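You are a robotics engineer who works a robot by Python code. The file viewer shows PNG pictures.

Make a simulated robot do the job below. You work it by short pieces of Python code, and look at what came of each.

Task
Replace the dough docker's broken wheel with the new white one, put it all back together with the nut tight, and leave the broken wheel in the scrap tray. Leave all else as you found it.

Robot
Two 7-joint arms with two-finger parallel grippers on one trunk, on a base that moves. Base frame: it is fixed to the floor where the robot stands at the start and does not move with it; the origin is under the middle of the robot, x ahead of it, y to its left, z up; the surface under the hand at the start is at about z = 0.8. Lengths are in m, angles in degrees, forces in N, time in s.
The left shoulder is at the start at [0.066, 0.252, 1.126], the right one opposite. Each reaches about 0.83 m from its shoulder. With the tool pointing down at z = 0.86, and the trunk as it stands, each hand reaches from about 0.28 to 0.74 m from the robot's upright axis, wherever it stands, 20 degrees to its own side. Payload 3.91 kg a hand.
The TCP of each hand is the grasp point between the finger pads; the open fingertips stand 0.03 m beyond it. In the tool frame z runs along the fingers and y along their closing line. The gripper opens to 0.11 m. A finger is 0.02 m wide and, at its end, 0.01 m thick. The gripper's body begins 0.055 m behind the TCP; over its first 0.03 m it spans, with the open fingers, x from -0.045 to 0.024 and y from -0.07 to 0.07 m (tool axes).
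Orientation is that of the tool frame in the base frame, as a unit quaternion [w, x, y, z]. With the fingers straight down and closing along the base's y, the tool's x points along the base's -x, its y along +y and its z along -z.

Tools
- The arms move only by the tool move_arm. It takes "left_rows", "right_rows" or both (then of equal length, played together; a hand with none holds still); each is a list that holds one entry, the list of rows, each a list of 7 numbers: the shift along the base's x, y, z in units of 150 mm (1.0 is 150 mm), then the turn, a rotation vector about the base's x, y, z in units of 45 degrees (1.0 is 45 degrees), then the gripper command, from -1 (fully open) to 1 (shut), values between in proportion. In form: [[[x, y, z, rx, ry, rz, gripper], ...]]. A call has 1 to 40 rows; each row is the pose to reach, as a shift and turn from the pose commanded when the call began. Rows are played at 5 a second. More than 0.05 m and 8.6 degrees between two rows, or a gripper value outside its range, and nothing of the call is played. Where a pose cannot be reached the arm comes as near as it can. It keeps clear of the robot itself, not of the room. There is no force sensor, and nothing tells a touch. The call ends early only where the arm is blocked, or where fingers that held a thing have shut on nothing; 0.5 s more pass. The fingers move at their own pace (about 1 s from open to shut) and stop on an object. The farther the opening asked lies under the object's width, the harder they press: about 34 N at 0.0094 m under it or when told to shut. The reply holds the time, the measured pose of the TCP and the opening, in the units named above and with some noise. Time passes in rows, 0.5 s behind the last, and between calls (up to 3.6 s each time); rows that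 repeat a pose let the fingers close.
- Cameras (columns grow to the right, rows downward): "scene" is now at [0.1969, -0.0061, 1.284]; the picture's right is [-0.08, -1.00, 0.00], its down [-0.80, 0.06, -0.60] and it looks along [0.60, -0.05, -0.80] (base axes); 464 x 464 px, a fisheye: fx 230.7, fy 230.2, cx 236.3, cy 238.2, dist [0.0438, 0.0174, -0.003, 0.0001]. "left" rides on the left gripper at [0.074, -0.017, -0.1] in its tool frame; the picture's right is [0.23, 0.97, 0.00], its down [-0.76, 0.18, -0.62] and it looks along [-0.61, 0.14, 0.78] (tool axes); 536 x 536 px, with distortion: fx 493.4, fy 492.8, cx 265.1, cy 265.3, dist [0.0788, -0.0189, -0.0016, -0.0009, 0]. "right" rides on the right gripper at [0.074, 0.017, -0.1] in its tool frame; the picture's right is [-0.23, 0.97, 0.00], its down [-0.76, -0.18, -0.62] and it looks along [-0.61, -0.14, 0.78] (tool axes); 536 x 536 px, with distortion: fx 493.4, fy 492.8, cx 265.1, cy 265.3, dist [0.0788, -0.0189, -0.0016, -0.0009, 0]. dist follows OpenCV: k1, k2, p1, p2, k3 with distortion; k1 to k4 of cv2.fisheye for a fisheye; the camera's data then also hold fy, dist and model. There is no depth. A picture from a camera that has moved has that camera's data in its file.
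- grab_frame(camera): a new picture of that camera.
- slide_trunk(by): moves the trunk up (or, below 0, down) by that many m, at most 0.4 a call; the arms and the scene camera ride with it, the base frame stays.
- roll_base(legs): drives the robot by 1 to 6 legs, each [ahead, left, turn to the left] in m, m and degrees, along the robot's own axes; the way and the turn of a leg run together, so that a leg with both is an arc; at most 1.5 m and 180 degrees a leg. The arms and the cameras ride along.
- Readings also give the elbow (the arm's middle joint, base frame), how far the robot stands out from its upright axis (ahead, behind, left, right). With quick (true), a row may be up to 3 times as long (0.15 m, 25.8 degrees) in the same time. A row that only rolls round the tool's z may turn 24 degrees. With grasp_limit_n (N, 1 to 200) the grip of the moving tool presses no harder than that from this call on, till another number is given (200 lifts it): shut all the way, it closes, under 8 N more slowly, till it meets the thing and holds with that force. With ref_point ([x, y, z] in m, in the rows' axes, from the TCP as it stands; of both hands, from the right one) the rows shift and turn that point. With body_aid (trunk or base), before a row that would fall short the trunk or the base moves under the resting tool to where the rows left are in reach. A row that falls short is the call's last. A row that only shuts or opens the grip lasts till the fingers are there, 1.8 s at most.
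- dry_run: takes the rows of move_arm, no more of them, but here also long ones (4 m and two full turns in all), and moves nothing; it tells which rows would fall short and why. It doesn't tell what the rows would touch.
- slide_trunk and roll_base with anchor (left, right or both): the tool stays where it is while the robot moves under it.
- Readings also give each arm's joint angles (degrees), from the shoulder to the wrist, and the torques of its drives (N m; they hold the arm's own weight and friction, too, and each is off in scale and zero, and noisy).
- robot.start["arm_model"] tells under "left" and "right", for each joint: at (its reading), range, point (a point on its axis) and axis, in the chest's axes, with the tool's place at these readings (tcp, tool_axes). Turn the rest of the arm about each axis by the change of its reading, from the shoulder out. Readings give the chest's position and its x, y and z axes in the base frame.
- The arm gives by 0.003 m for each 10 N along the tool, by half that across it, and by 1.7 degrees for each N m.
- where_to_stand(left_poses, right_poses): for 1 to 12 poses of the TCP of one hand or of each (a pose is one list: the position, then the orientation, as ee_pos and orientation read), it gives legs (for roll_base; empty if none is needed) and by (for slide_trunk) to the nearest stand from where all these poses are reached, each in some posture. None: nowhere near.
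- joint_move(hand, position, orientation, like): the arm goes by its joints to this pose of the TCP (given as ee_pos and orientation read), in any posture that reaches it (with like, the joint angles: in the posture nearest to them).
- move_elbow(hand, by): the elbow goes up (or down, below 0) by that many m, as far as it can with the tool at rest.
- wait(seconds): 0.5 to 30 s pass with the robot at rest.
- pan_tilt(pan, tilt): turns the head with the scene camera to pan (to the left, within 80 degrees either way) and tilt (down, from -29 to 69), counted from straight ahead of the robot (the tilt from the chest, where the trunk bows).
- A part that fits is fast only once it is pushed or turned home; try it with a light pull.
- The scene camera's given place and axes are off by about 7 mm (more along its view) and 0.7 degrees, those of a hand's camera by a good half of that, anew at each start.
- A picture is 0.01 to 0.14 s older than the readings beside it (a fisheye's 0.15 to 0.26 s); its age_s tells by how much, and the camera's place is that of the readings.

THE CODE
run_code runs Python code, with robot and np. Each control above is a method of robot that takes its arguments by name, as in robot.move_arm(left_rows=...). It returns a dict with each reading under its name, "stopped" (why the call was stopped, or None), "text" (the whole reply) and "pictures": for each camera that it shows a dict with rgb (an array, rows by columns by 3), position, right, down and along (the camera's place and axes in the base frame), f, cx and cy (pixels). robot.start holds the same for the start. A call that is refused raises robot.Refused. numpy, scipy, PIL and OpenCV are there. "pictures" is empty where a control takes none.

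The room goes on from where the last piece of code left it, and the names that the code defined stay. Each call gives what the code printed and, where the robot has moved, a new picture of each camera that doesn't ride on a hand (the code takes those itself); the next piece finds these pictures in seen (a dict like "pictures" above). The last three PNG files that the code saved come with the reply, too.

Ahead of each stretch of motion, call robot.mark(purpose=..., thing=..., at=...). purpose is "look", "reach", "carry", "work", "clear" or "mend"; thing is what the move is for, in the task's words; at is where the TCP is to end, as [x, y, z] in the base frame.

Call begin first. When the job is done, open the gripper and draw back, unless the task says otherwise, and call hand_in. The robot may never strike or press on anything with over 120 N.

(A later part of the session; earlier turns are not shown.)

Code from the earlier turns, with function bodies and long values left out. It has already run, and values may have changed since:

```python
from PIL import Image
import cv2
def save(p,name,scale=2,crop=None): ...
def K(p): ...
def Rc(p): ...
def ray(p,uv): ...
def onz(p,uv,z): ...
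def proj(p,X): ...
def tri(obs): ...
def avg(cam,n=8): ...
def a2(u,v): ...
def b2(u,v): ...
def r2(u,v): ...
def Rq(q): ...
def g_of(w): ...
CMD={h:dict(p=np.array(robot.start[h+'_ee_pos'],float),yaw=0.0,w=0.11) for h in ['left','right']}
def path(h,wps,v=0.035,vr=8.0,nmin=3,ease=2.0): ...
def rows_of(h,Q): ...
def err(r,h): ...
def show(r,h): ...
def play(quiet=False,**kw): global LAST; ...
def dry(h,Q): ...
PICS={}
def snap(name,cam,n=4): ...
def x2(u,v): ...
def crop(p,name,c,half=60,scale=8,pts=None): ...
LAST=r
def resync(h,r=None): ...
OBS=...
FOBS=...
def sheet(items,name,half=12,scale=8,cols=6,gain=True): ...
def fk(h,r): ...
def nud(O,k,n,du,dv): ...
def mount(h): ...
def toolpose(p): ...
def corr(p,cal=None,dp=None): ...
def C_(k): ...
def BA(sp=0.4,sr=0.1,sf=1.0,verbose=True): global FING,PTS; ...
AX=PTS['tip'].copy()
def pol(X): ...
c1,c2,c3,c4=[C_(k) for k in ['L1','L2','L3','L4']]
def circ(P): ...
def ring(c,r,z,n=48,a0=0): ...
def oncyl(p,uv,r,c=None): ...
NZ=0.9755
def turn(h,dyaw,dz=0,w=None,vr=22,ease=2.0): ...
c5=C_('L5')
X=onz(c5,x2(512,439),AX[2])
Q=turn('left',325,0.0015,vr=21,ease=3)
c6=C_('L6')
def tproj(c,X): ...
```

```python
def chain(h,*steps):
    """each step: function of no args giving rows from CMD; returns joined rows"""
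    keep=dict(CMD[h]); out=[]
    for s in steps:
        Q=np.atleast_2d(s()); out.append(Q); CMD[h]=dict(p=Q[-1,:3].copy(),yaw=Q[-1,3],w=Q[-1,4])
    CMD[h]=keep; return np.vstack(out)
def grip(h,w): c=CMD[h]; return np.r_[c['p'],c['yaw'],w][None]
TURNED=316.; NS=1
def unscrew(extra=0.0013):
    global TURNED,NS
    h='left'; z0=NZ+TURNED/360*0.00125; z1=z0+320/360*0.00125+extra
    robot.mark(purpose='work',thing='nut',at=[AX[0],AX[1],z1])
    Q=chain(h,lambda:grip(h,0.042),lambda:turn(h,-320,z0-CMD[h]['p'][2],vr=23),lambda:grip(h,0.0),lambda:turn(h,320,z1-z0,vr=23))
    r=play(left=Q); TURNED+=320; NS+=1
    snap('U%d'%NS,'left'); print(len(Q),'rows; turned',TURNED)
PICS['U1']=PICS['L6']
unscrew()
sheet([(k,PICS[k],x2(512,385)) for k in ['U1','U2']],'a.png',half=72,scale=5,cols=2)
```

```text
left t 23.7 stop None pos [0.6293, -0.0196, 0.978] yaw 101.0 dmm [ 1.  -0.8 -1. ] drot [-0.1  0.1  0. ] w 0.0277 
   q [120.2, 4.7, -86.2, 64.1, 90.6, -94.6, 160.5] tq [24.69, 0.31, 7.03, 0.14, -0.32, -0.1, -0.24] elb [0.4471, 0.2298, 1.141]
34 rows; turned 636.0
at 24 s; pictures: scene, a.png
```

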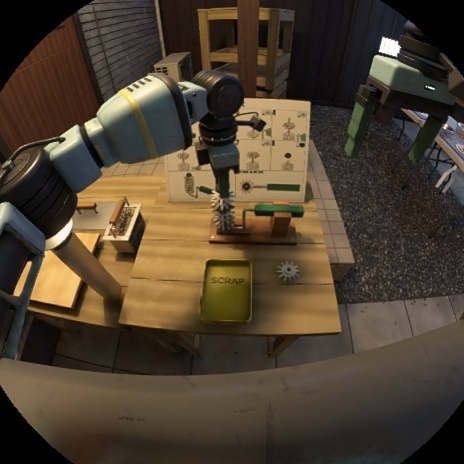

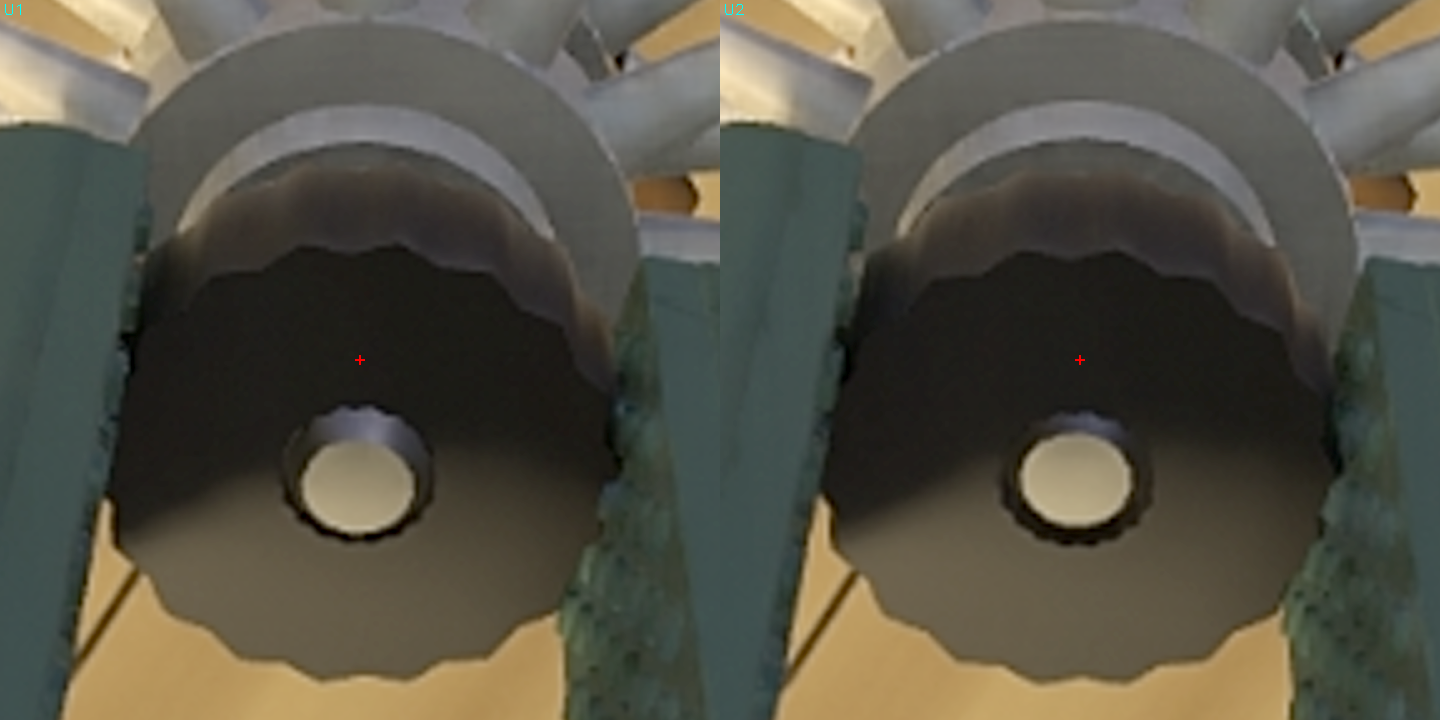

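```python
def gray(p): return cv2.cvtColor(p['rgb'],cv2.COLOR_RGB2GRAY).astype(np.float32)
def shift(pa,pb,c,hw,hh=None,S=14):
    hh=hh or hw; x,y=int(round(c[0])),int(round(c[1])); A=cv2.copyMakeBorder(gray(pa),50,50,50,50,cv2.BORDER_REPLICATE);B=cv2.copyMakeBorder(gray(pb),50,50,50,50,cv2.BORDER_REPLICATE);x+=50;y+=50
    m=cv2.matchTemplate(B[y-hh-S:y+hh+S+1,x-hw-S:x+hw+S+1],A[y-hh:y+hh+1,x-hw:x+hw+1],cv2.TM_CCOEFF_NORMED)
    j,i=np.unravel_index(m[1:-1,1:-1].argmax(),m[1:-1,1:-1].shape);j+=1;i+=1
    f=lambda a,b,c:0.5*(a-c)/(a-2*b+c)
    return np.round([i-S+f(*m[j,i-1:i+2]),j-S+f(*m[j-1:j+2,i]),m[j,i]],2)
def meas(k):
    a,b=PICS['U1'],PICS[k]
    s={n:shift(a,b,*v) for n,v in dict(tip=(x2(512,435),13),nut=(x2(512,503),28,10),hub=(x2(520,270),30,16),low=(x2(520,80),40,25),screw=(x2(364,159),10),tray=(x2(780,420),14)).items()}
    print(k,s,'\n nut-tip rise mm %.2f, nut-hub %.2f, expected %.2f'%((s['nut'][1]/2.2-s['tip'][1]/2.0),s['nut'][1]/2.2-s['hub'][1]/1.45,(TURNED-316)/360*1.25))
meas('U2')
unscrew(); meas('U3')
sheet([(k,PICS[k],x2(512,385)) for k in ['U2','U3']],'a.png',half=72,scale=5,cols=2)
```

```text
U2 {'tip': array([-0.3 , -1.31,  0.93]), 'nut': array([-0.35,  0.6 ,  0.98]), 'hub': array([ 0.  , -0.69,  0.94]), 'low': array([0.65, 0.11, 0.98]), 'screw': array([ 1.3 , -0.6 ,  0.94]), 'tray': array([-0.18, -1.19,  0.99])} 
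 nut-tip rise mm 0.93, nut-hub 0.75, expected 1.11
left t 31.7 stop None pos [0.6284, -0.0205, 0.9804] yaw 101.0 dmm [ 0.1 -1.7  0.3] drot [ 0.1  0.2 -0.1] w 0.0284 
   q [120.0, 4.7, -85.5, 64.2, 90.1, -95.3, 160.6] tq [24.85, -0.45, 7.14, -0.19, -0.25, 0.04, -0.22] elb [0.447, 0.2292, 1.1431]
34 rows; turned 956.0
U3 {'tip': array([ 0.21, -7.01,  0.92]), 'nut': array([-0.07, -3.02,  1.  ]), 'hub': array([ 0.08, -4.94,  0.95]), 'low': array([ 0.38, -2.47,  0.97]), 'screw': array([ 0.94, -3.22,  0.98]), 'tray': array([-1.53, -4.04,  0.97])} 
 nut-tip rise mm 2.13, nut-hub 2.03, expected 2.22
at 32 s; pictures: scene, a.png
```

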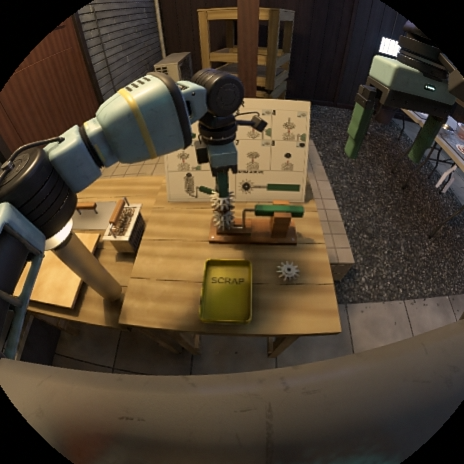

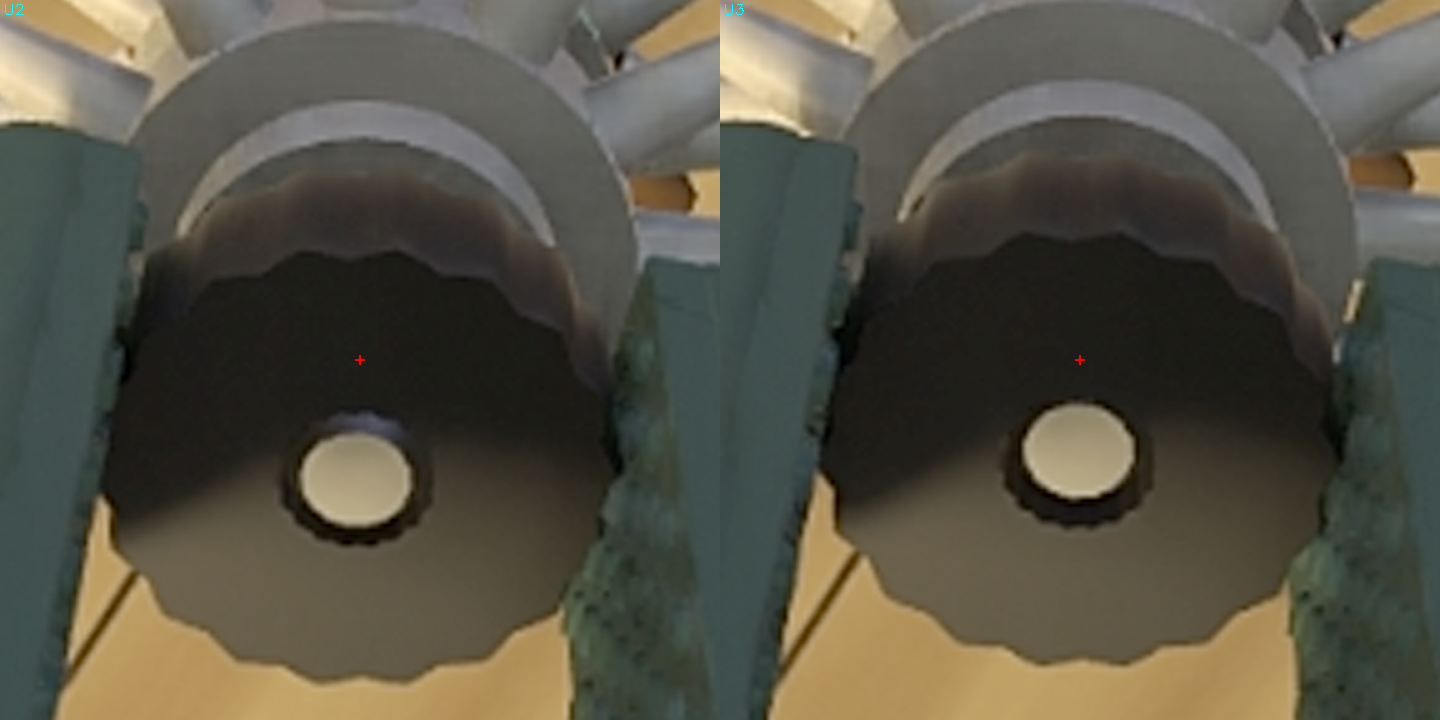

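```python
unscrew(0.0018); meas('U4')
sheet([(k,PICS[k],x2(512,385)) for k in ['U3','U4']],'a.png',half=72,scale=5,cols=2)
```

```text
left t 39.7 stop None pos [0.6289, -0.0199, 0.9821] yaw 101.0 dmm [ 0.6 -1.1  0.4] drot [ 0.1  0.1 -0.1] w 0.0283 
   q [120.3, 4.6, -85.6, 64.0, 90.3, -95.4, 160.3] tq [24.41, 0.19, 7.24, -0.01, -0.38, -0.04, -0.22] elb [0.4493, 0.2307, 1.1409]
34 rows; turned 1276.0
U4 {'tip': array([ 0.33, -8.35,  0.89]), 'nut': array([-0.07, -2.09,  0.99]), 'hub': array([ 0.15, -6.02,  0.95]), 'low': array([-0.08, -3.53,  0.98]), 'screw': array([ 1.63, -4.25,  0.95]), 'tray': array([-1.07, -6.08,  0.99])} 
 nut-tip rise mm 3.23, nut-hub 3.20, expected 3.33
at 40 s; pictures: scene, a.png
```

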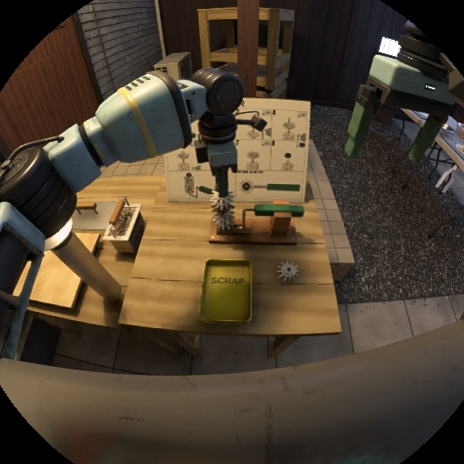

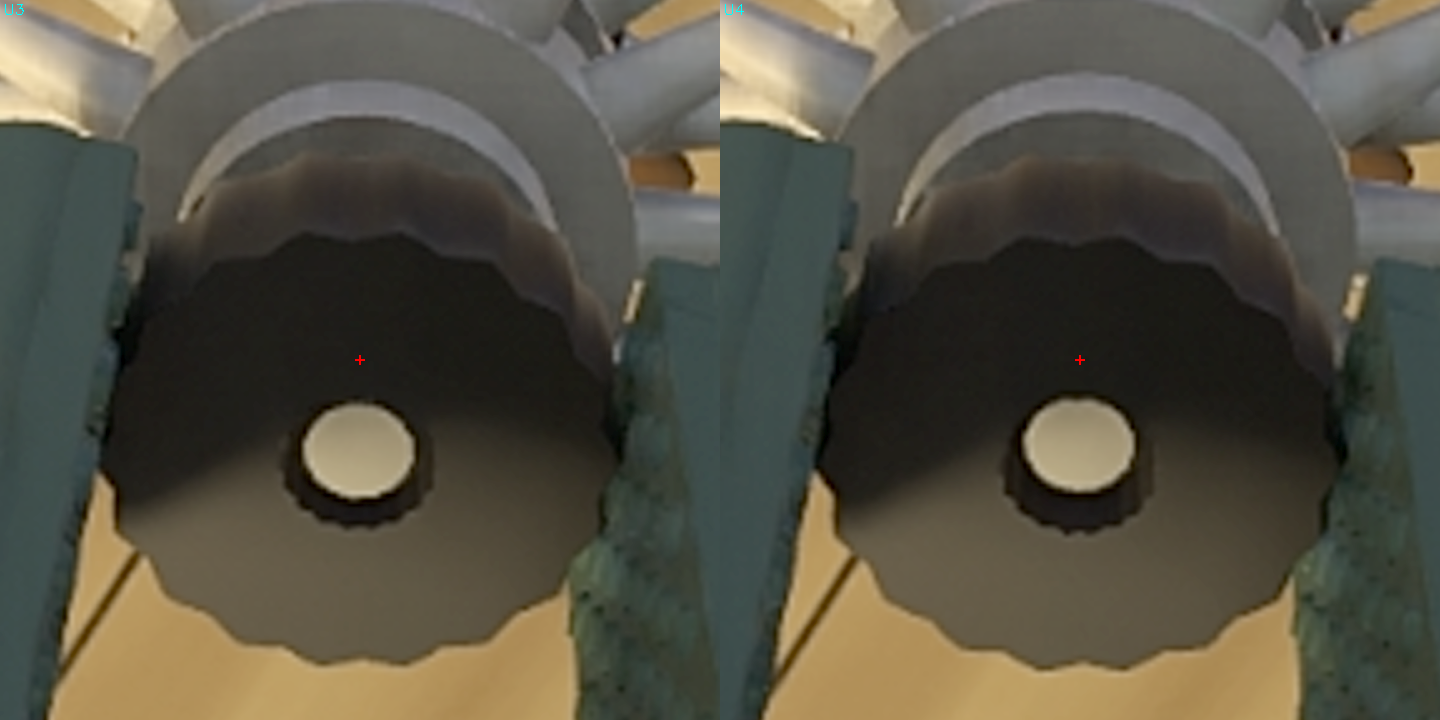

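```python
def step_rise(ka,kb):
    a,b=PICS[ka],PICS[kb]
    n0=shift(PICS['U1'],a,x2(512,503),28,10,S=20); h0=shift(PICS['U1'],a,x2(520,266),30,14,S=25)
    n=shift(a,b,np.array(x2(512,503))+n0[:2],28,10); hb=shift(a,b,np.array(x2(520,270))+h0[:2],30,16)
    s=shift(PICS['U1'],b,x2(364,159),10,S=25); lo=shift(PICS['U1'],b,x2(520,80),40,25,S=20)
    d=n[1]/2.2-hb[1]/1.45; print(kb,'nut',n,'hub',hb,'screw',s,'low',lo,'rise %.2f'%d); return d
for i in range(2):
    unscrew(0.0018); d=step_rise('U%d'%(NS-1),'U%d'%NS)
    if abs(d-1.1)>0.45 or LAST['stopped']: break
sheet([(k,PICS[k],x2(512,385)) for k in ['U%d'%(NS-1),'U%d'%NS]],'a.png',half=72,scale=5,cols=2)
```

```text
left t 48.5 stop None pos [0.6291, -0.0188, 0.9829] yaw 101.0 dmm [ 0.8 -0.   0.1] drot [-0.2  0.1  0. ] w 0.0289 
   q [120.5, 4.8, -85.8, 64.2, 90.7, -95.1, 160.5] tq [22.8, -0.34, 6.21, 0.32, -0.21, 0.13, -0.2] elb [0.4479, 0.2262, 1.1461]
34 rows; turned 1596.0
U5 nut [ 0.04 -2.69  0.98] hub [-0.03 -3.38  0.92] screw [ 1.26 -5.28  0.95] low [-0.04 -5.2   0.97] rise 1.11
left t 56.7 stop None pos [0.6293, -0.0196, 0.9834] yaw 101.0 dmm [ 1.  -0.8 -0.6] drot [-0.2  0.1 -0.2] w 0.0289 
   q [120.8, 4.7, -86.3, 64.0, 91.3, -94.9, 160.3] tq [23.18, -0.42, 6.54, -0.19, -0.14, 0.05, -0.2] elb [0.4488, 0.2317, 1.1475]
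34 rows; turned 1916.0
U6 nut [-0.64  3.84  0.99] hub [ 0.07 -2.94  0.96] screw [ 1.95 -4.78  0.97] low [ 0.45 -6.    0.95] rise 3.77
at 57 s; pictures: scene, a.png
```

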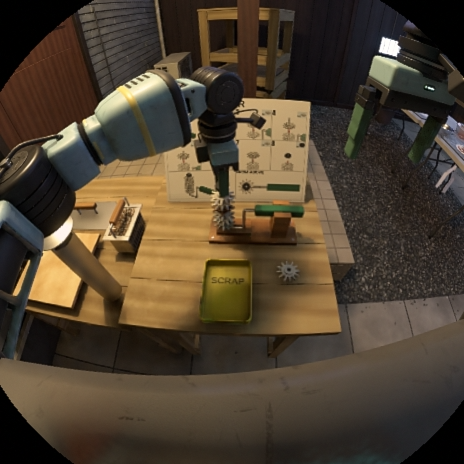

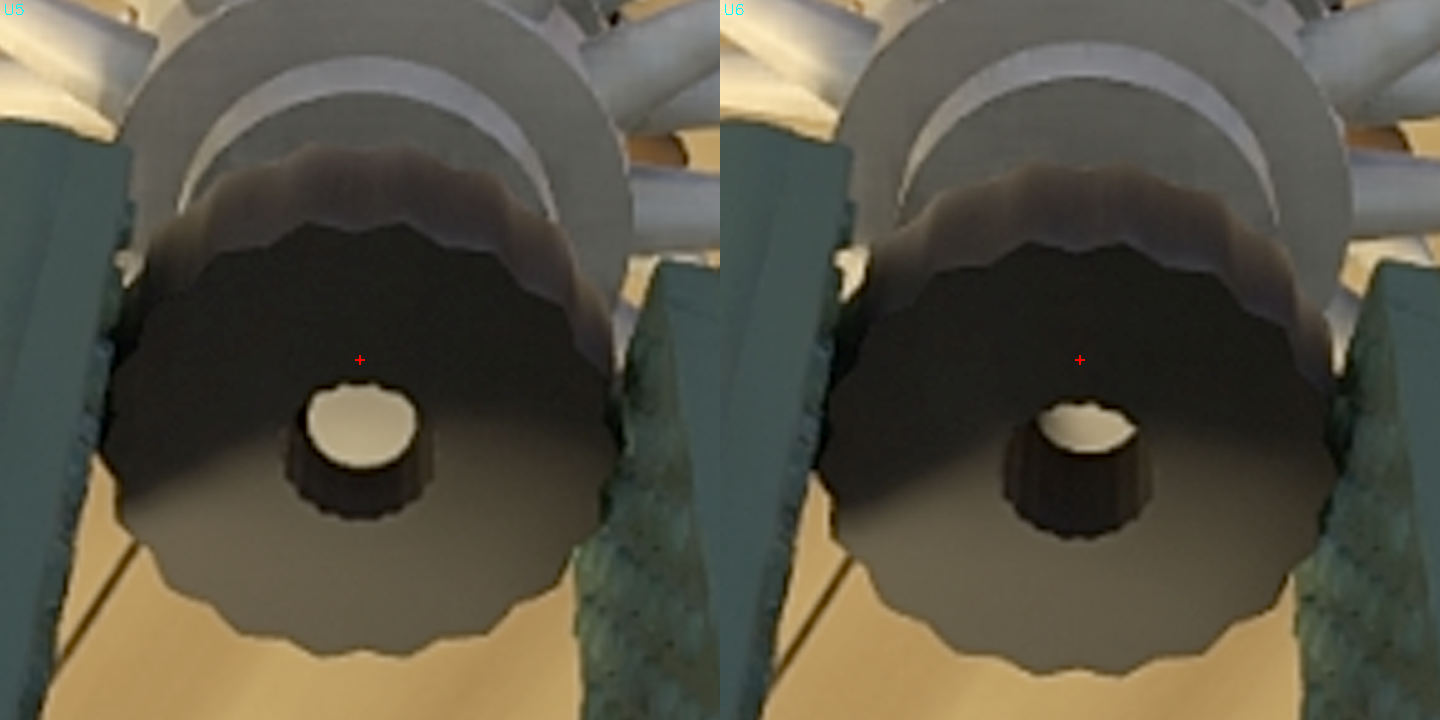

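```python
NUT_FREE=dict(CMD['left']); print(NUT_FREE)
robot.mark(purpose='carry',thing='nut',at=[0.57,0.23,1.10])
r=play(left=path('left',[((AX[0],AX[1],1.015),101,0.0)],v=0.008))
save(snap('L7','left'),'l.png',2)
T=[]
for k in ['L1','L3','L4','L5','L6','L7']:
    c=C_(k); im=cv2.resize((255*(c['rgb']/255)**0.7).astype(np.uint8),None,fx=2,fy=2,interpolation=cv2.INTER_CUBIC)
    for a,uv in zip(24+30*np.arange(12),proj(c,ring(AX,0.0275,0.8995,12,24))):
        u,v=(uv*2+.5).astype(int); cv2.circle(im,(u,v),2,(255,0,0),-1); cv2.putText(im,str(a),(u+3,v),0,0.4,(0,255,255),1)
    u,v=(proj(c,[AX[0],AX[1],0.9])*2).astype(int); im=cv2.copyMakeBorder(im,200,200,200,200,0); T.append(im[v+20:v+380,u+20:u+380])
Image.fromarray(np.vstack([np.hstack(T[:3]),np.hstack(T[3:])])).save('a.png')
print('bend',tri([(c1,x2(497,530)),(c4,x2(757,92))]),'handle root',tri([(c1,x2(450,570)),(c3,x2(693,383))]))
```

```text
{'p': array([ 0.6283, -0.0188,  0.984 ]), 'yaw': 101.0, 'w': 0.0}
left t 58.2 stop None pos [0.6293, -0.0194, 1.0141] yaw 101.0 dmm [ 1.  -0.6 -0.9] drot [-0.3  0.2 -0.2] w 0.0289 
   q [123.1, 4.3, -84.5, 62.9, 92.4, -97.6, 159.8] tq [23.9, -0.77, 6.66, -0.44, -0.05, -0.03, -0.2] elb [0.4468, 0.2286, 1.1613]
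bend (array([ 0.6221, -0.0688,  0.8884]), [array([-0.5,  0.2]), array([-1. , -0.2])]) handle root (array([ 0.6192, -0.0935,  0.8897]), [array([ 0.1, -0.1]), array([0.1, 0.2])])
at 58 s; pictures: scene, l.png, a.png
```

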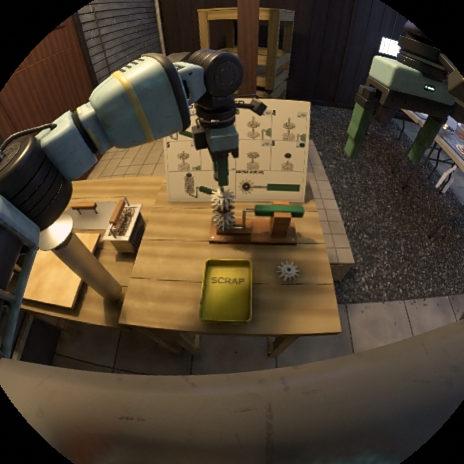

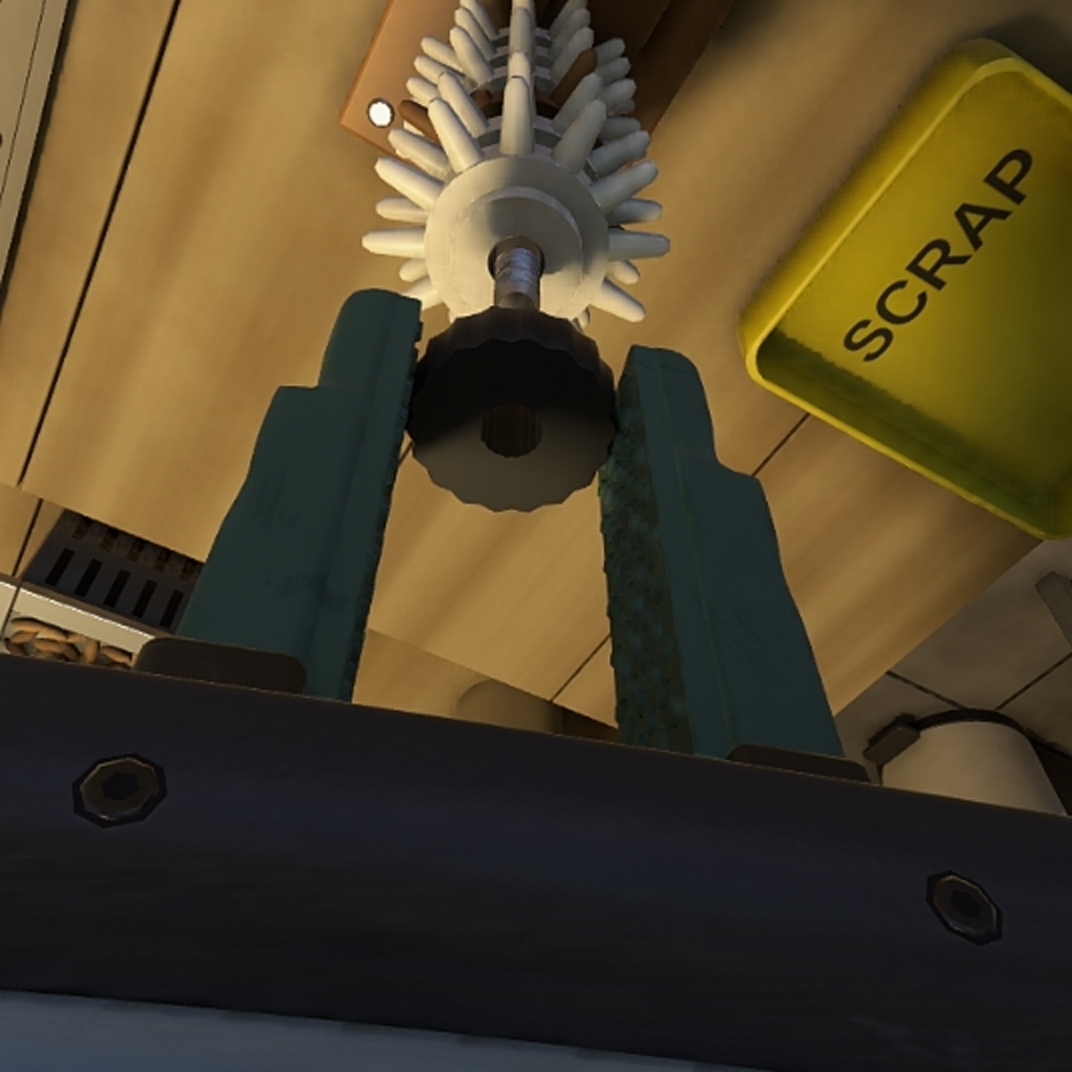

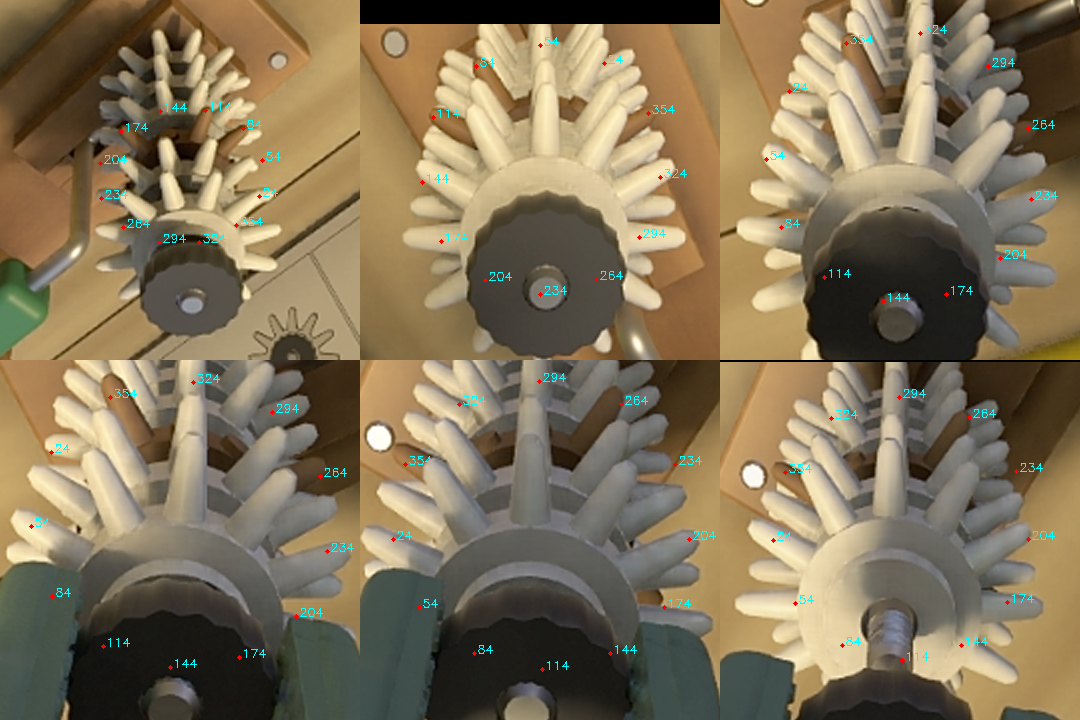

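```python
QL=path('left',[((0.622,0.02,1.05),101,0),((0.60,0.22,1.09),95,0)],v=0.04)
QR=path('right',[((0.595,-0.07,1.06),-15,0.09)],v=0.03)
dry('left',QL);dry('right',QR)
robot.mark(purpose='reach',thing='top white wheel',at=[AX[0],AX[1],0.9595])
r=play(left=QL,right=QR)
save(snap('R3','right'),'r.png',2)
```

```text
every row is in reach
right hand would fall short: row 8, 9, 10 (row 8: the arm would meet the other arm; short by 0.014 m and 1.0 degrees; the last pose is in reach with the trunk moved by -0.15 m; with body_aid the robot looks for a place from which the rows are in reach)
left t 60.7 stop None pos [0.6008, 0.2177, 1.0892] yaw 95.0 dmm [ 0.8 -2.3 -0.8] drot [-0.2 -0.  -0.1] w 0.0289 
   q [132.3, 39.5, -85.8, 86.2, 100.7, -104.0, 143.3] tq [19.87, -2.11, 7.08, -0.98, -0.14, 0.04, -0.14] elb [0.3793, 0.4235, 1.1956]
right t 60.7 stop None pos [0.5963, -0.0684, 1.0595] yaw -15.0 dmm [ 1.3  1.6 -0.5] drot [ 0.1 -0.1  0.1] w 0.0911 
   q [133.1, 14.7, -91.9, 77.4, -75.9, 95.2, -101.9] tq [14.57, 1.21, 4.51, -1.37, 0.06, -0.09, 0.19] elb [0.4331, -0.3274, 1.2143]
at 61 s; pictures: scene, r.png
```

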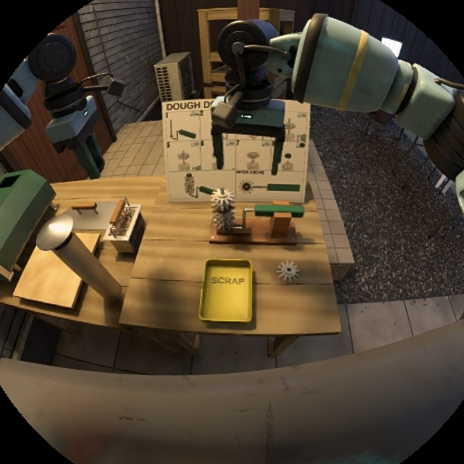

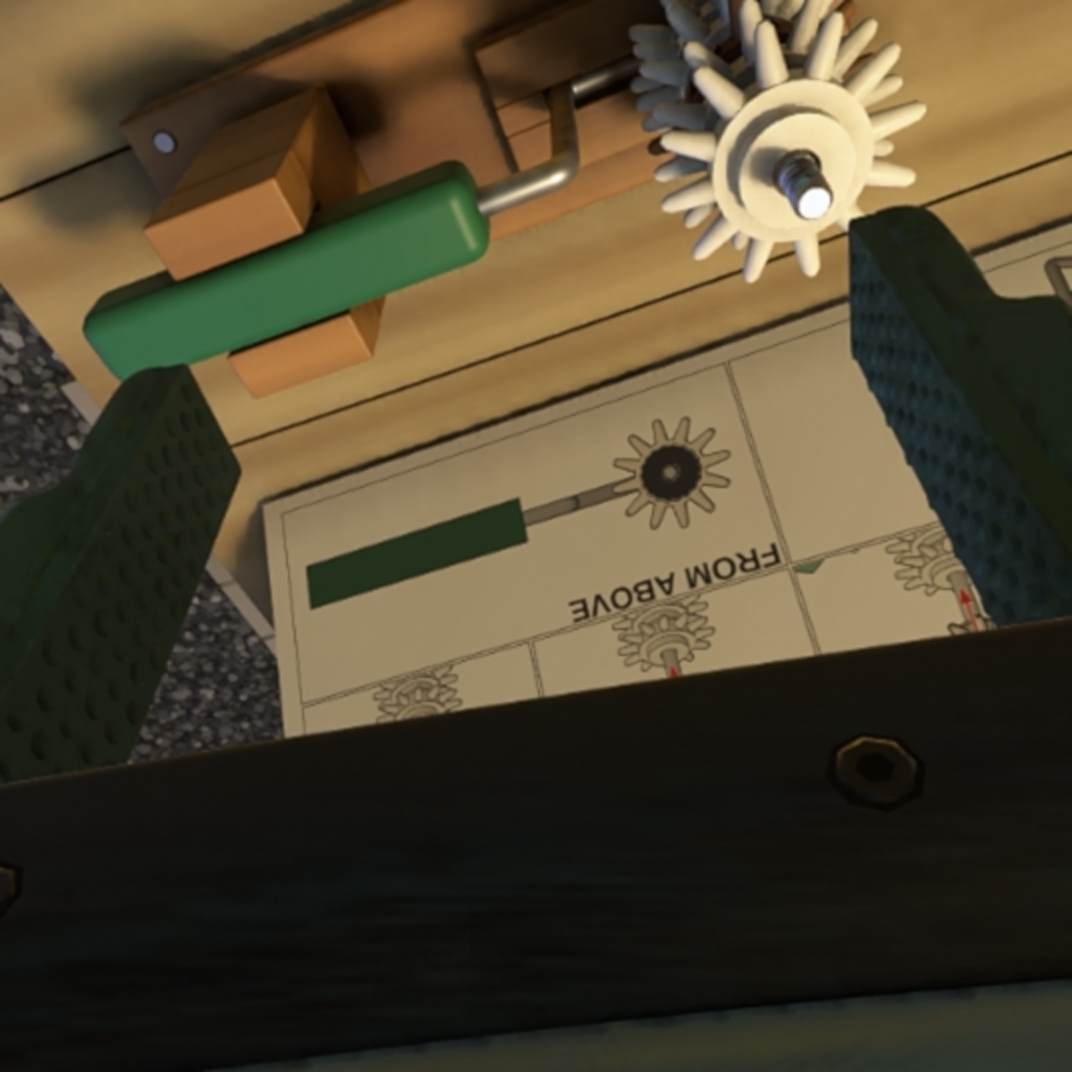

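```python
r=play(right=path('right',[((AX[0]-0.001,AX[1]-0.0012,1.0),-21,0.072)],v=0.025))
save(snap('R4','right'),'r.png',2); print(toolpose(PICS['R4'])[0],toolpose(PICS['R3'])[0])
```

```text
right t 62.2 stop None pos [0.6291, -0.0188, 0.9988] yaw -21.0 dmm [ 1.8  1.2 -1.2] drot [-0.2 -0.1  0.3] w 0.0711 
   q [127.2, 4.0, -94.8, 63.0, -79.8, 90.9, -100.6] tq [15.32, 1.36, 3.77, -0.92, 0.02, -0.06, 0.12] elb [0.4458, -0.2649, 1.1806]
[ 0.63   -0.0192  0.9989] [ 0.5978 -0.0671  1.06  ]
at 62 s; pictures: scene, r.png
```

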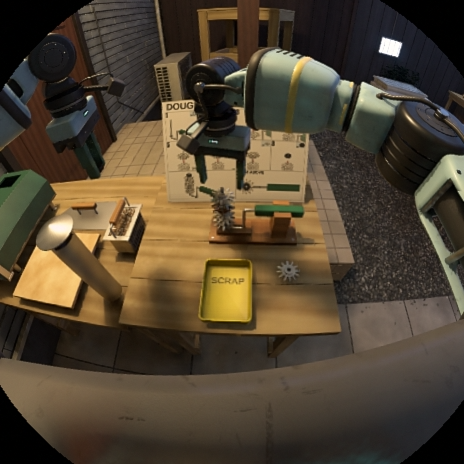

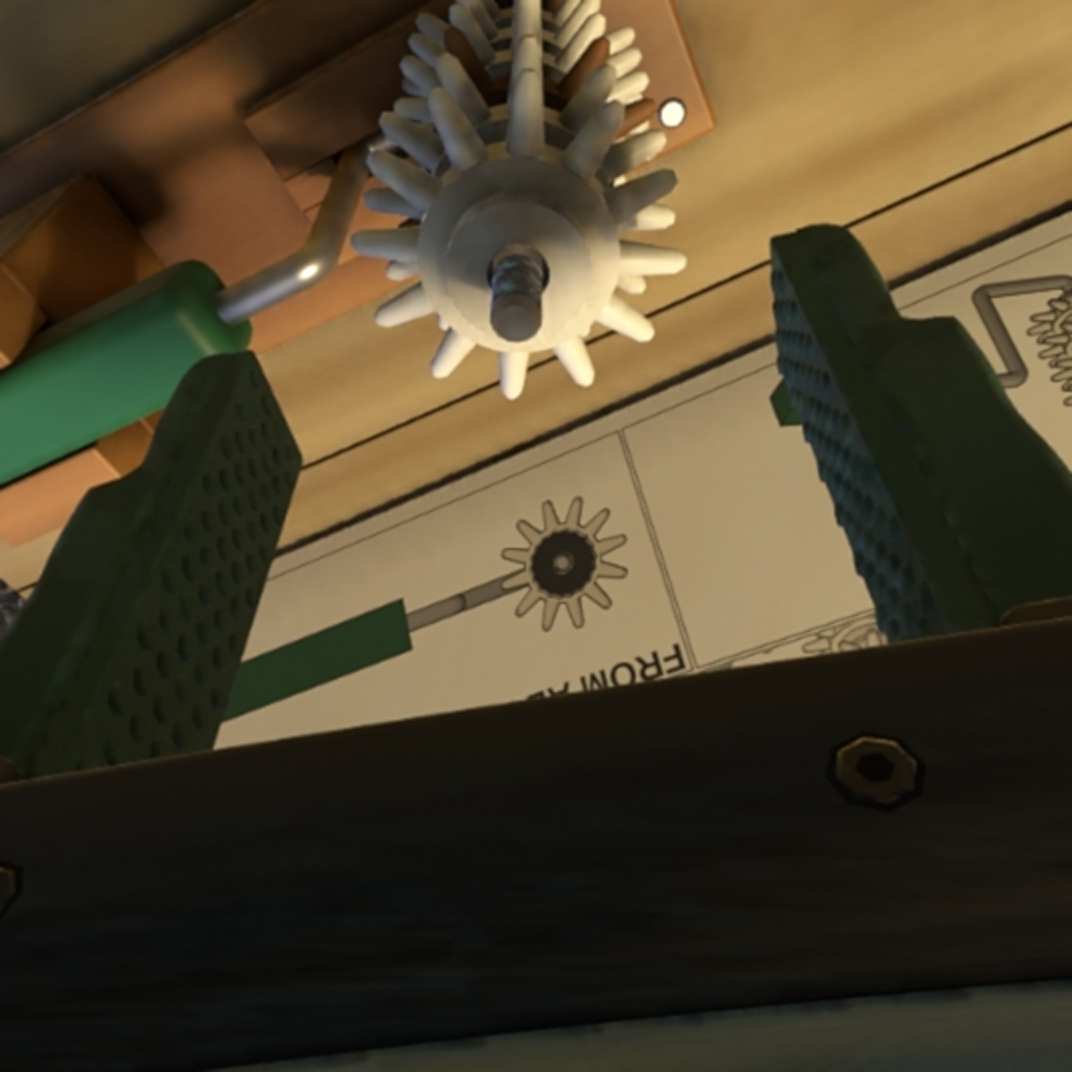

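```python
OBS['R3']=dict(tip2=x2(814,202),NR=x2(165,142),cw=x2(671,473))
OBS['R4']=dict(tip2=x2(516,320),FL=x2(672,113),cw=x2(563,563))
OBS['L5']=dict(FL=x2(358,52));OBS['L6']=dict(FL=x2(364,159));OBS['L7']=dict(FL=x2(380,113))
FOBS['R2']={(1,-1):x2(124,377),(-1,-1):x2(183,484),(1,1):x2(926,203),(-1,1):x2(923,335)}
FOBS['R3']={(1,-1):x2(187,364),(-1,-1):x2(242,471),(1,1):x2(850,219),(-1,1):x2(852,348)}
FOBS['R4']={(1,-1):x2(252,350),(-1,-1):x2(303,460),(1,1):x2(771,237)}
sheet([(k+' '+str(n),PICS[k],uv) for O in (OBS,FOBS) for k in O if k in ['R2','R3','R4','L5','L6','L7'] for n,uv in O[k].items()],'a.png')
BA(sp=0.8,sr=0.15)
```

```text
L0 [ 0.21  0.08  0.14  0.   -0.06  0.04] maxerr 0.04
L1 [-0.22  0.64 -0.04 -0.03  0.13 -0.  ] maxerr 0.14
L2 [ 0.25  0.08  0.31  0.01 -0.08 -0.05] maxerr 0.56
L3 [-0.26  0.49 -0.06  0.05  0.   -0.02] maxerr 1.04
L4 [ 0.5  -0.9   0.    0.02 -0.14 -0.01] maxerr 0.4
L5 [-0.3   0.3   0.11  0.03  0.03  0.01] maxerr 0.03
L6 [-0.46  0.43  0.15  0.04  0.04  0.02] maxerr 0.04
L7 [-0.45 -0.67 -0.22 -0.09  0.06 -0.01] maxerr 0.06
R0 [-0.01  0.1   0.1   0.03 -0.03  0.06] maxerr 0.07
R2 [ 0.57  0.06  0.07  0.   -0.1  -0.02] maxerr 1.03
R3 [-0.1  -0.87 -0.36 -0.13  0.03 -0.01] maxerr 0.7
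R4 [ 0.27  0.26 -0.19  0.05  0.02  0.  ] maxerr 0.46
chi2 38.512737290654385 dof 85 fing [ 9.6682  1.3262 29.5565]
left [-1.06  3.51  0.29  0.28  0.01  0.41] [0.53 0.28 1.01 0.08 0.13 0.09]
right [-5.56  0.66  2.63  0.03 -0.45 -0.09] [0.53 0.47 0.99 0.15 0.15 0.11]
FL [0.6624 0.0072 0.8149] [0.41 0.38 1.58]
NL [0.6025 0.0149 0.8155] [0.42 0.48 1.63]
NR [ 0.5768 -0.1926  0.815 ] [0.52 0.85 1.63]
cw [ 0.7601 -0.0908  0.844 ] [1.13 0.81 1.93]
new [ 0.4894 -0.1625  0.8172] [0.52 0.75 1.51]
tip [ 0.6284 -0.0188  0.961 ] [0.36 0.36 1.06]
tip2 [ 0.6286 -0.0185  0.9606] [0.88 0.44 2.01]
at 62 s; pictures: a.png
```

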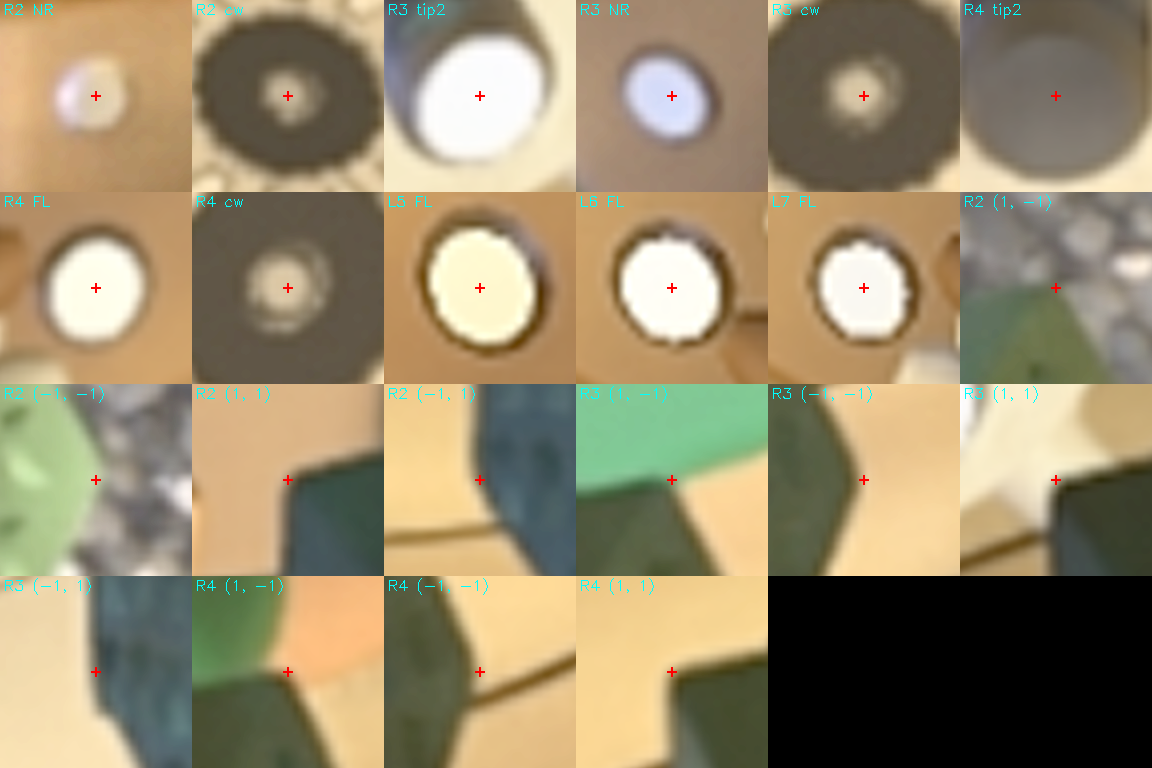

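```python
nud(OBS,'R4','tip2',-3,8);nud(OBS,'R3','tip2',1,3);nud(OBS,'R3','NR',-5,0);nud(OBS,'R3','cw',-3,0);nud(OBS,'R4','cw',-4,-2)
for k in ['R3','R4']: OBS[k]['tip']=OBS[k].pop('tip2')
BA(sp=0.8,sr=0.15,verbose=False)
AX0=AX.copy(); AX=PTS['tip'].copy()
c=C_('R4'); print('tool true',c['t'],'cmd',CMD['right']['p'],'off',c['t']-CMD['right']['p'], 'R3 off',C_('R3')['t']-PICS['R3']['cmd']['right']['p'])
def wheelfit(c,uvs,z):
    P=onz(c,uvs,z); x=circ(P); a=np.arctan2(P[:,1]-x[1],P[:,0]-x[0]); return x,np.degrees(np.angle(np.exp(12j*a).mean())/12)%30
tips=[x2(*u) for u in [(360,241),(378,159),(440,98),(527,80),(611,110),(667,179),(677,261),(648,332),(585,379),(512,390),(441,371),(384,318)]]
for z in [0.934,0.9355,0.937]: print(z,wheelfit(c,tips,z))
print('hole',onz(c,x2(519,270),0.944))
f=crop(C_('L3'),'tmp.jpg',x2(495,560),42,12)
nt=[f(*u) for u in [(492,205),(690,237),(845,347),(900,505),(860,645),(735,752),(552,792),(367,765),(212,675),(135,535),(163,388),(290,257)]]
print('new',wheelfit(C_('L3'),nt,0.809),onz(C_('L3'),OBS['L3']['new'],0.818))
print('table edge',onz(C_('L3'),[x2(120,565),x2(250,685),x2(560,720),x2(770,642)],0.8))
print('tray',onz(C_('L3'),[x2(185,147),x2(397,405),x2(135,550)],0.825),onz(C_('L1'),[x2(450,75),x2(265,295),x2(5,80)],0.825))
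print('tray floor',tri([(C_('L1'),x2(216,165)),(C_('L2'),x2(112,22)),(C_('L3'),x2(290,378))]))
```

```text
chi2 39.19371561101115 dof 88 fing [ 9.6605  1.2743 29.5191]
left [-1.11  3.57  0.4   0.29  0.    0.42] [0.51 0.28 1.   0.08 0.13 0.09]
right [-5.53  0.46  2.75 -0.03 -0.48 -0.12] [0.46 0.39 0.98 0.12 0.12 0.1 ]
FL [0.6624 0.0072 0.8153] [0.4  0.37 1.55]
NL [0.6025 0.0149 0.8158] [0.4  0.46 1.6 ]
NR [ 0.5769 -0.1927  0.8151] [0.5  0.75 1.52]
cw [ 0.7599 -0.0908  0.8442] [1.01 0.71 1.72]
new [ 0.4895 -0.1626  0.8172] [0.51 0.68 1.44]
tip [ 0.6284 -0.0187  0.9613] [0.32 0.31 1.02]
tool true [ 0.6301 -0.019   0.9988] cmd [ 0.6273 -0.02    1.    ] off [ 0.0028  0.0009 -0.0012] R3 off [ 0.0026  0.0018 -0.0005]
0.934 (array([ 0.6296, -0.019 ,  0.0272]), np.float64(23.001172925775396))
0.9355 (array([ 0.6291, -0.0186,  0.027 ]), np.float64(23.001172925776004))
0.937 (array([ 0.6286, -0.0183,  0.0267]), np.float64(23.00117292577674))
hole [ 0.6284 -0.0182  0.944 ]
new (array([ 0.4899, -0.1623,  0.0276]), np.float64(26.596132963032993)) [ 0.4899 -0.162   0.818 ]
table edge [[ 0.3509 -0.0709  0.8   ]
 [ 0.3388 -0.1582  0.8   ]
 [ 0.4452 -0.2701  0.8   ]
 [ 0.5571 -0.2842  0.8   ]]
tray [[ 0.5253  0.0317  0.825 ]
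 [ 0.5159 -0.0729  0.825 ]
 [ 0.3859 -0.0608  0.825 ]] [[ 0.5276  0.032   0.825 ]
 [ 0.5162 -0.0725  0.825 ]
 [ 0.4174 -0.058   0.825 ]]
tray floor (array([ 0.481 , -0.0489,  0.8046]), [array([ 1.6, -0.2]), array([-0.9, -1.2]), array([0.7, 1.2])])
at 62 s; pictures: none, as the robot has not moved
```

```python
OFF=np.array([0.0022,0.0010,-0.0009]); CMD['right']['p']+=OFF   # bookkeeping: commanded pose now in true coordinates
WX,WY=0.6285,-0.0186; WYAW=-22.0
robot.mark(purpose='reach',thing='top white wheel',at=[WX,WY,0.9595])
Q=chain('right',lambda:path('right',[((WX,WY,0.9595),WYAW,0.072)],v=0.014),lambda:grip('right',0))
r=play(right=Q,grasp_limit_n=15)
save(snap('R5','right'),'r.png',2); print(toolpose(PICS['R5'])[0])
```

```text
right t 64.7 stop None pos [0.629, -0.0178, 0.9606] yaw -22.0 dmm [0.5 0.8 1.1] drot [-0.3  0.1  0.2] w 0.0548 
   q [125.3, 4.2, -98.2, 64.4, -80.2, 86.6, -98.8] tq [15.32, 0.76, 3.93, -1.09, 0.14, -0.02, 0.17] elb [0.4465, -0.2662, 1.166]
[ 0.6282 -0.0177  0.9599]
at 65 s; pictures: scene, r.png
```

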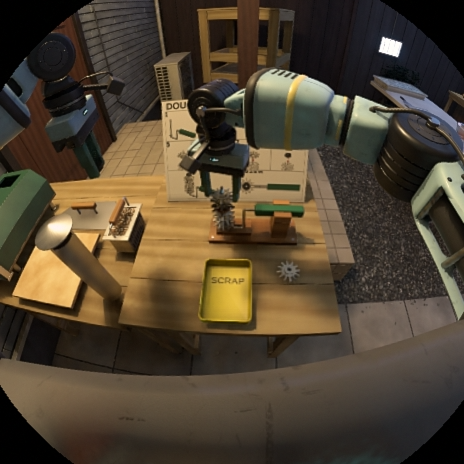

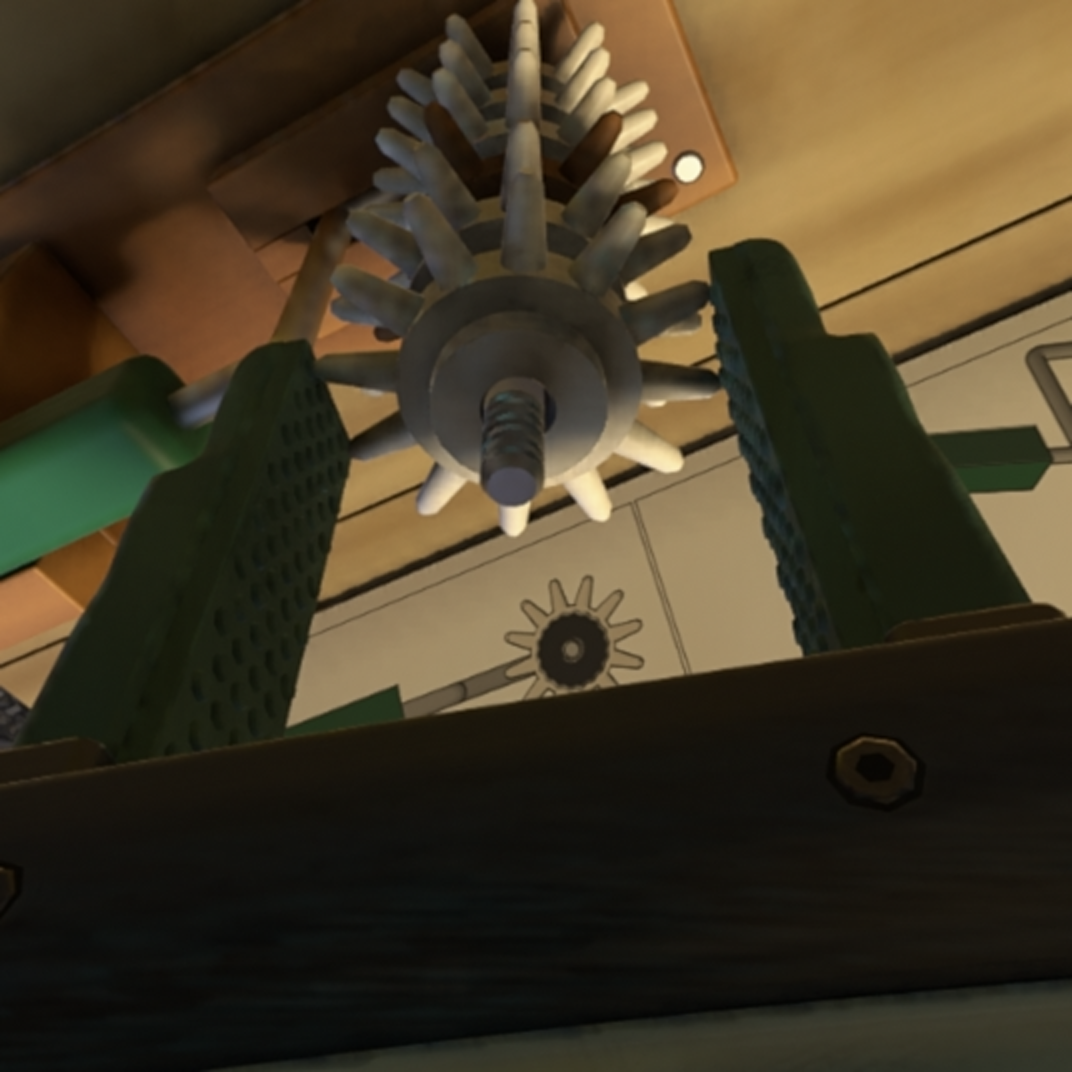

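```python
PK=np.array([0.405,-0.165])
robot.mark(purpose='carry',thing='top white wheel',at=[PK[0],PK[1],0.8325])
r=play(right=path('right',[((WX,WY,1.008),WYAW,0)],v=0.012))
save(snap('R6','right'),'r.png',2)
Qp=path('right',[((0.585,-0.047,1.012),WYAW,0),((0.43,-0.15,0.925),WYAW,0),((PK[0],PK[1],0.855),WYAW,0,0.028),((PK[0],PK[1],0.8325),WYAW,0,0.008)],v=0.038)
dry('right',Qp); print(Qp)
```

```text
right t 66.3 stop None pos [0.6279, -0.0177, 1.0083] yaw -22.0 dmm [-0.6  0.9  0.3] drot [-0.3  0.1  0.2] w 0.0548 
   q [129.1, 3.9, -95.7, 63.0, -77.9, 91.0, -99.7] tq [15.25, 1.03, 3.69, -1.57, 0.17, 0.1, 0.12] elb [0.4432, -0.2675, 1.1881]
every row is in reach
[[  0.6173  -0.0259   1.0099 -22.       0.    ]
 [  0.5906  -0.0434   1.0119 -22.       0.    ]
 [  0.5591  -0.0641   1.0088 -22.       0.    ]
 [  0.5257  -0.0865   0.9976 -22.       0.    ]
 [  0.493   -0.1085   0.9805 -22.       0.    ]
 [  0.4636  -0.1282   0.9599 -22.       0.    ]
 [  0.4403  -0.1435   0.9382 -22.       0.    ]
 [  0.4252  -0.1529   0.9165 -22.       0.    ]
 [  0.413   -0.1602   0.8872 -22.       0.    ]
 [  0.4057  -0.1646   0.8609 -22.       0.    ]
 [  0.405   -0.165    0.8475 -22.       0.    ]
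 [  0.405   -0.165    0.8376 -22.       0.    ]
 [  0.405   -0.165    0.833  -22.       0.    ]
 [  0.405   -0.165    0.8325 -22.       0.    ]]
at 66 s; pictures: scene, r.png
```

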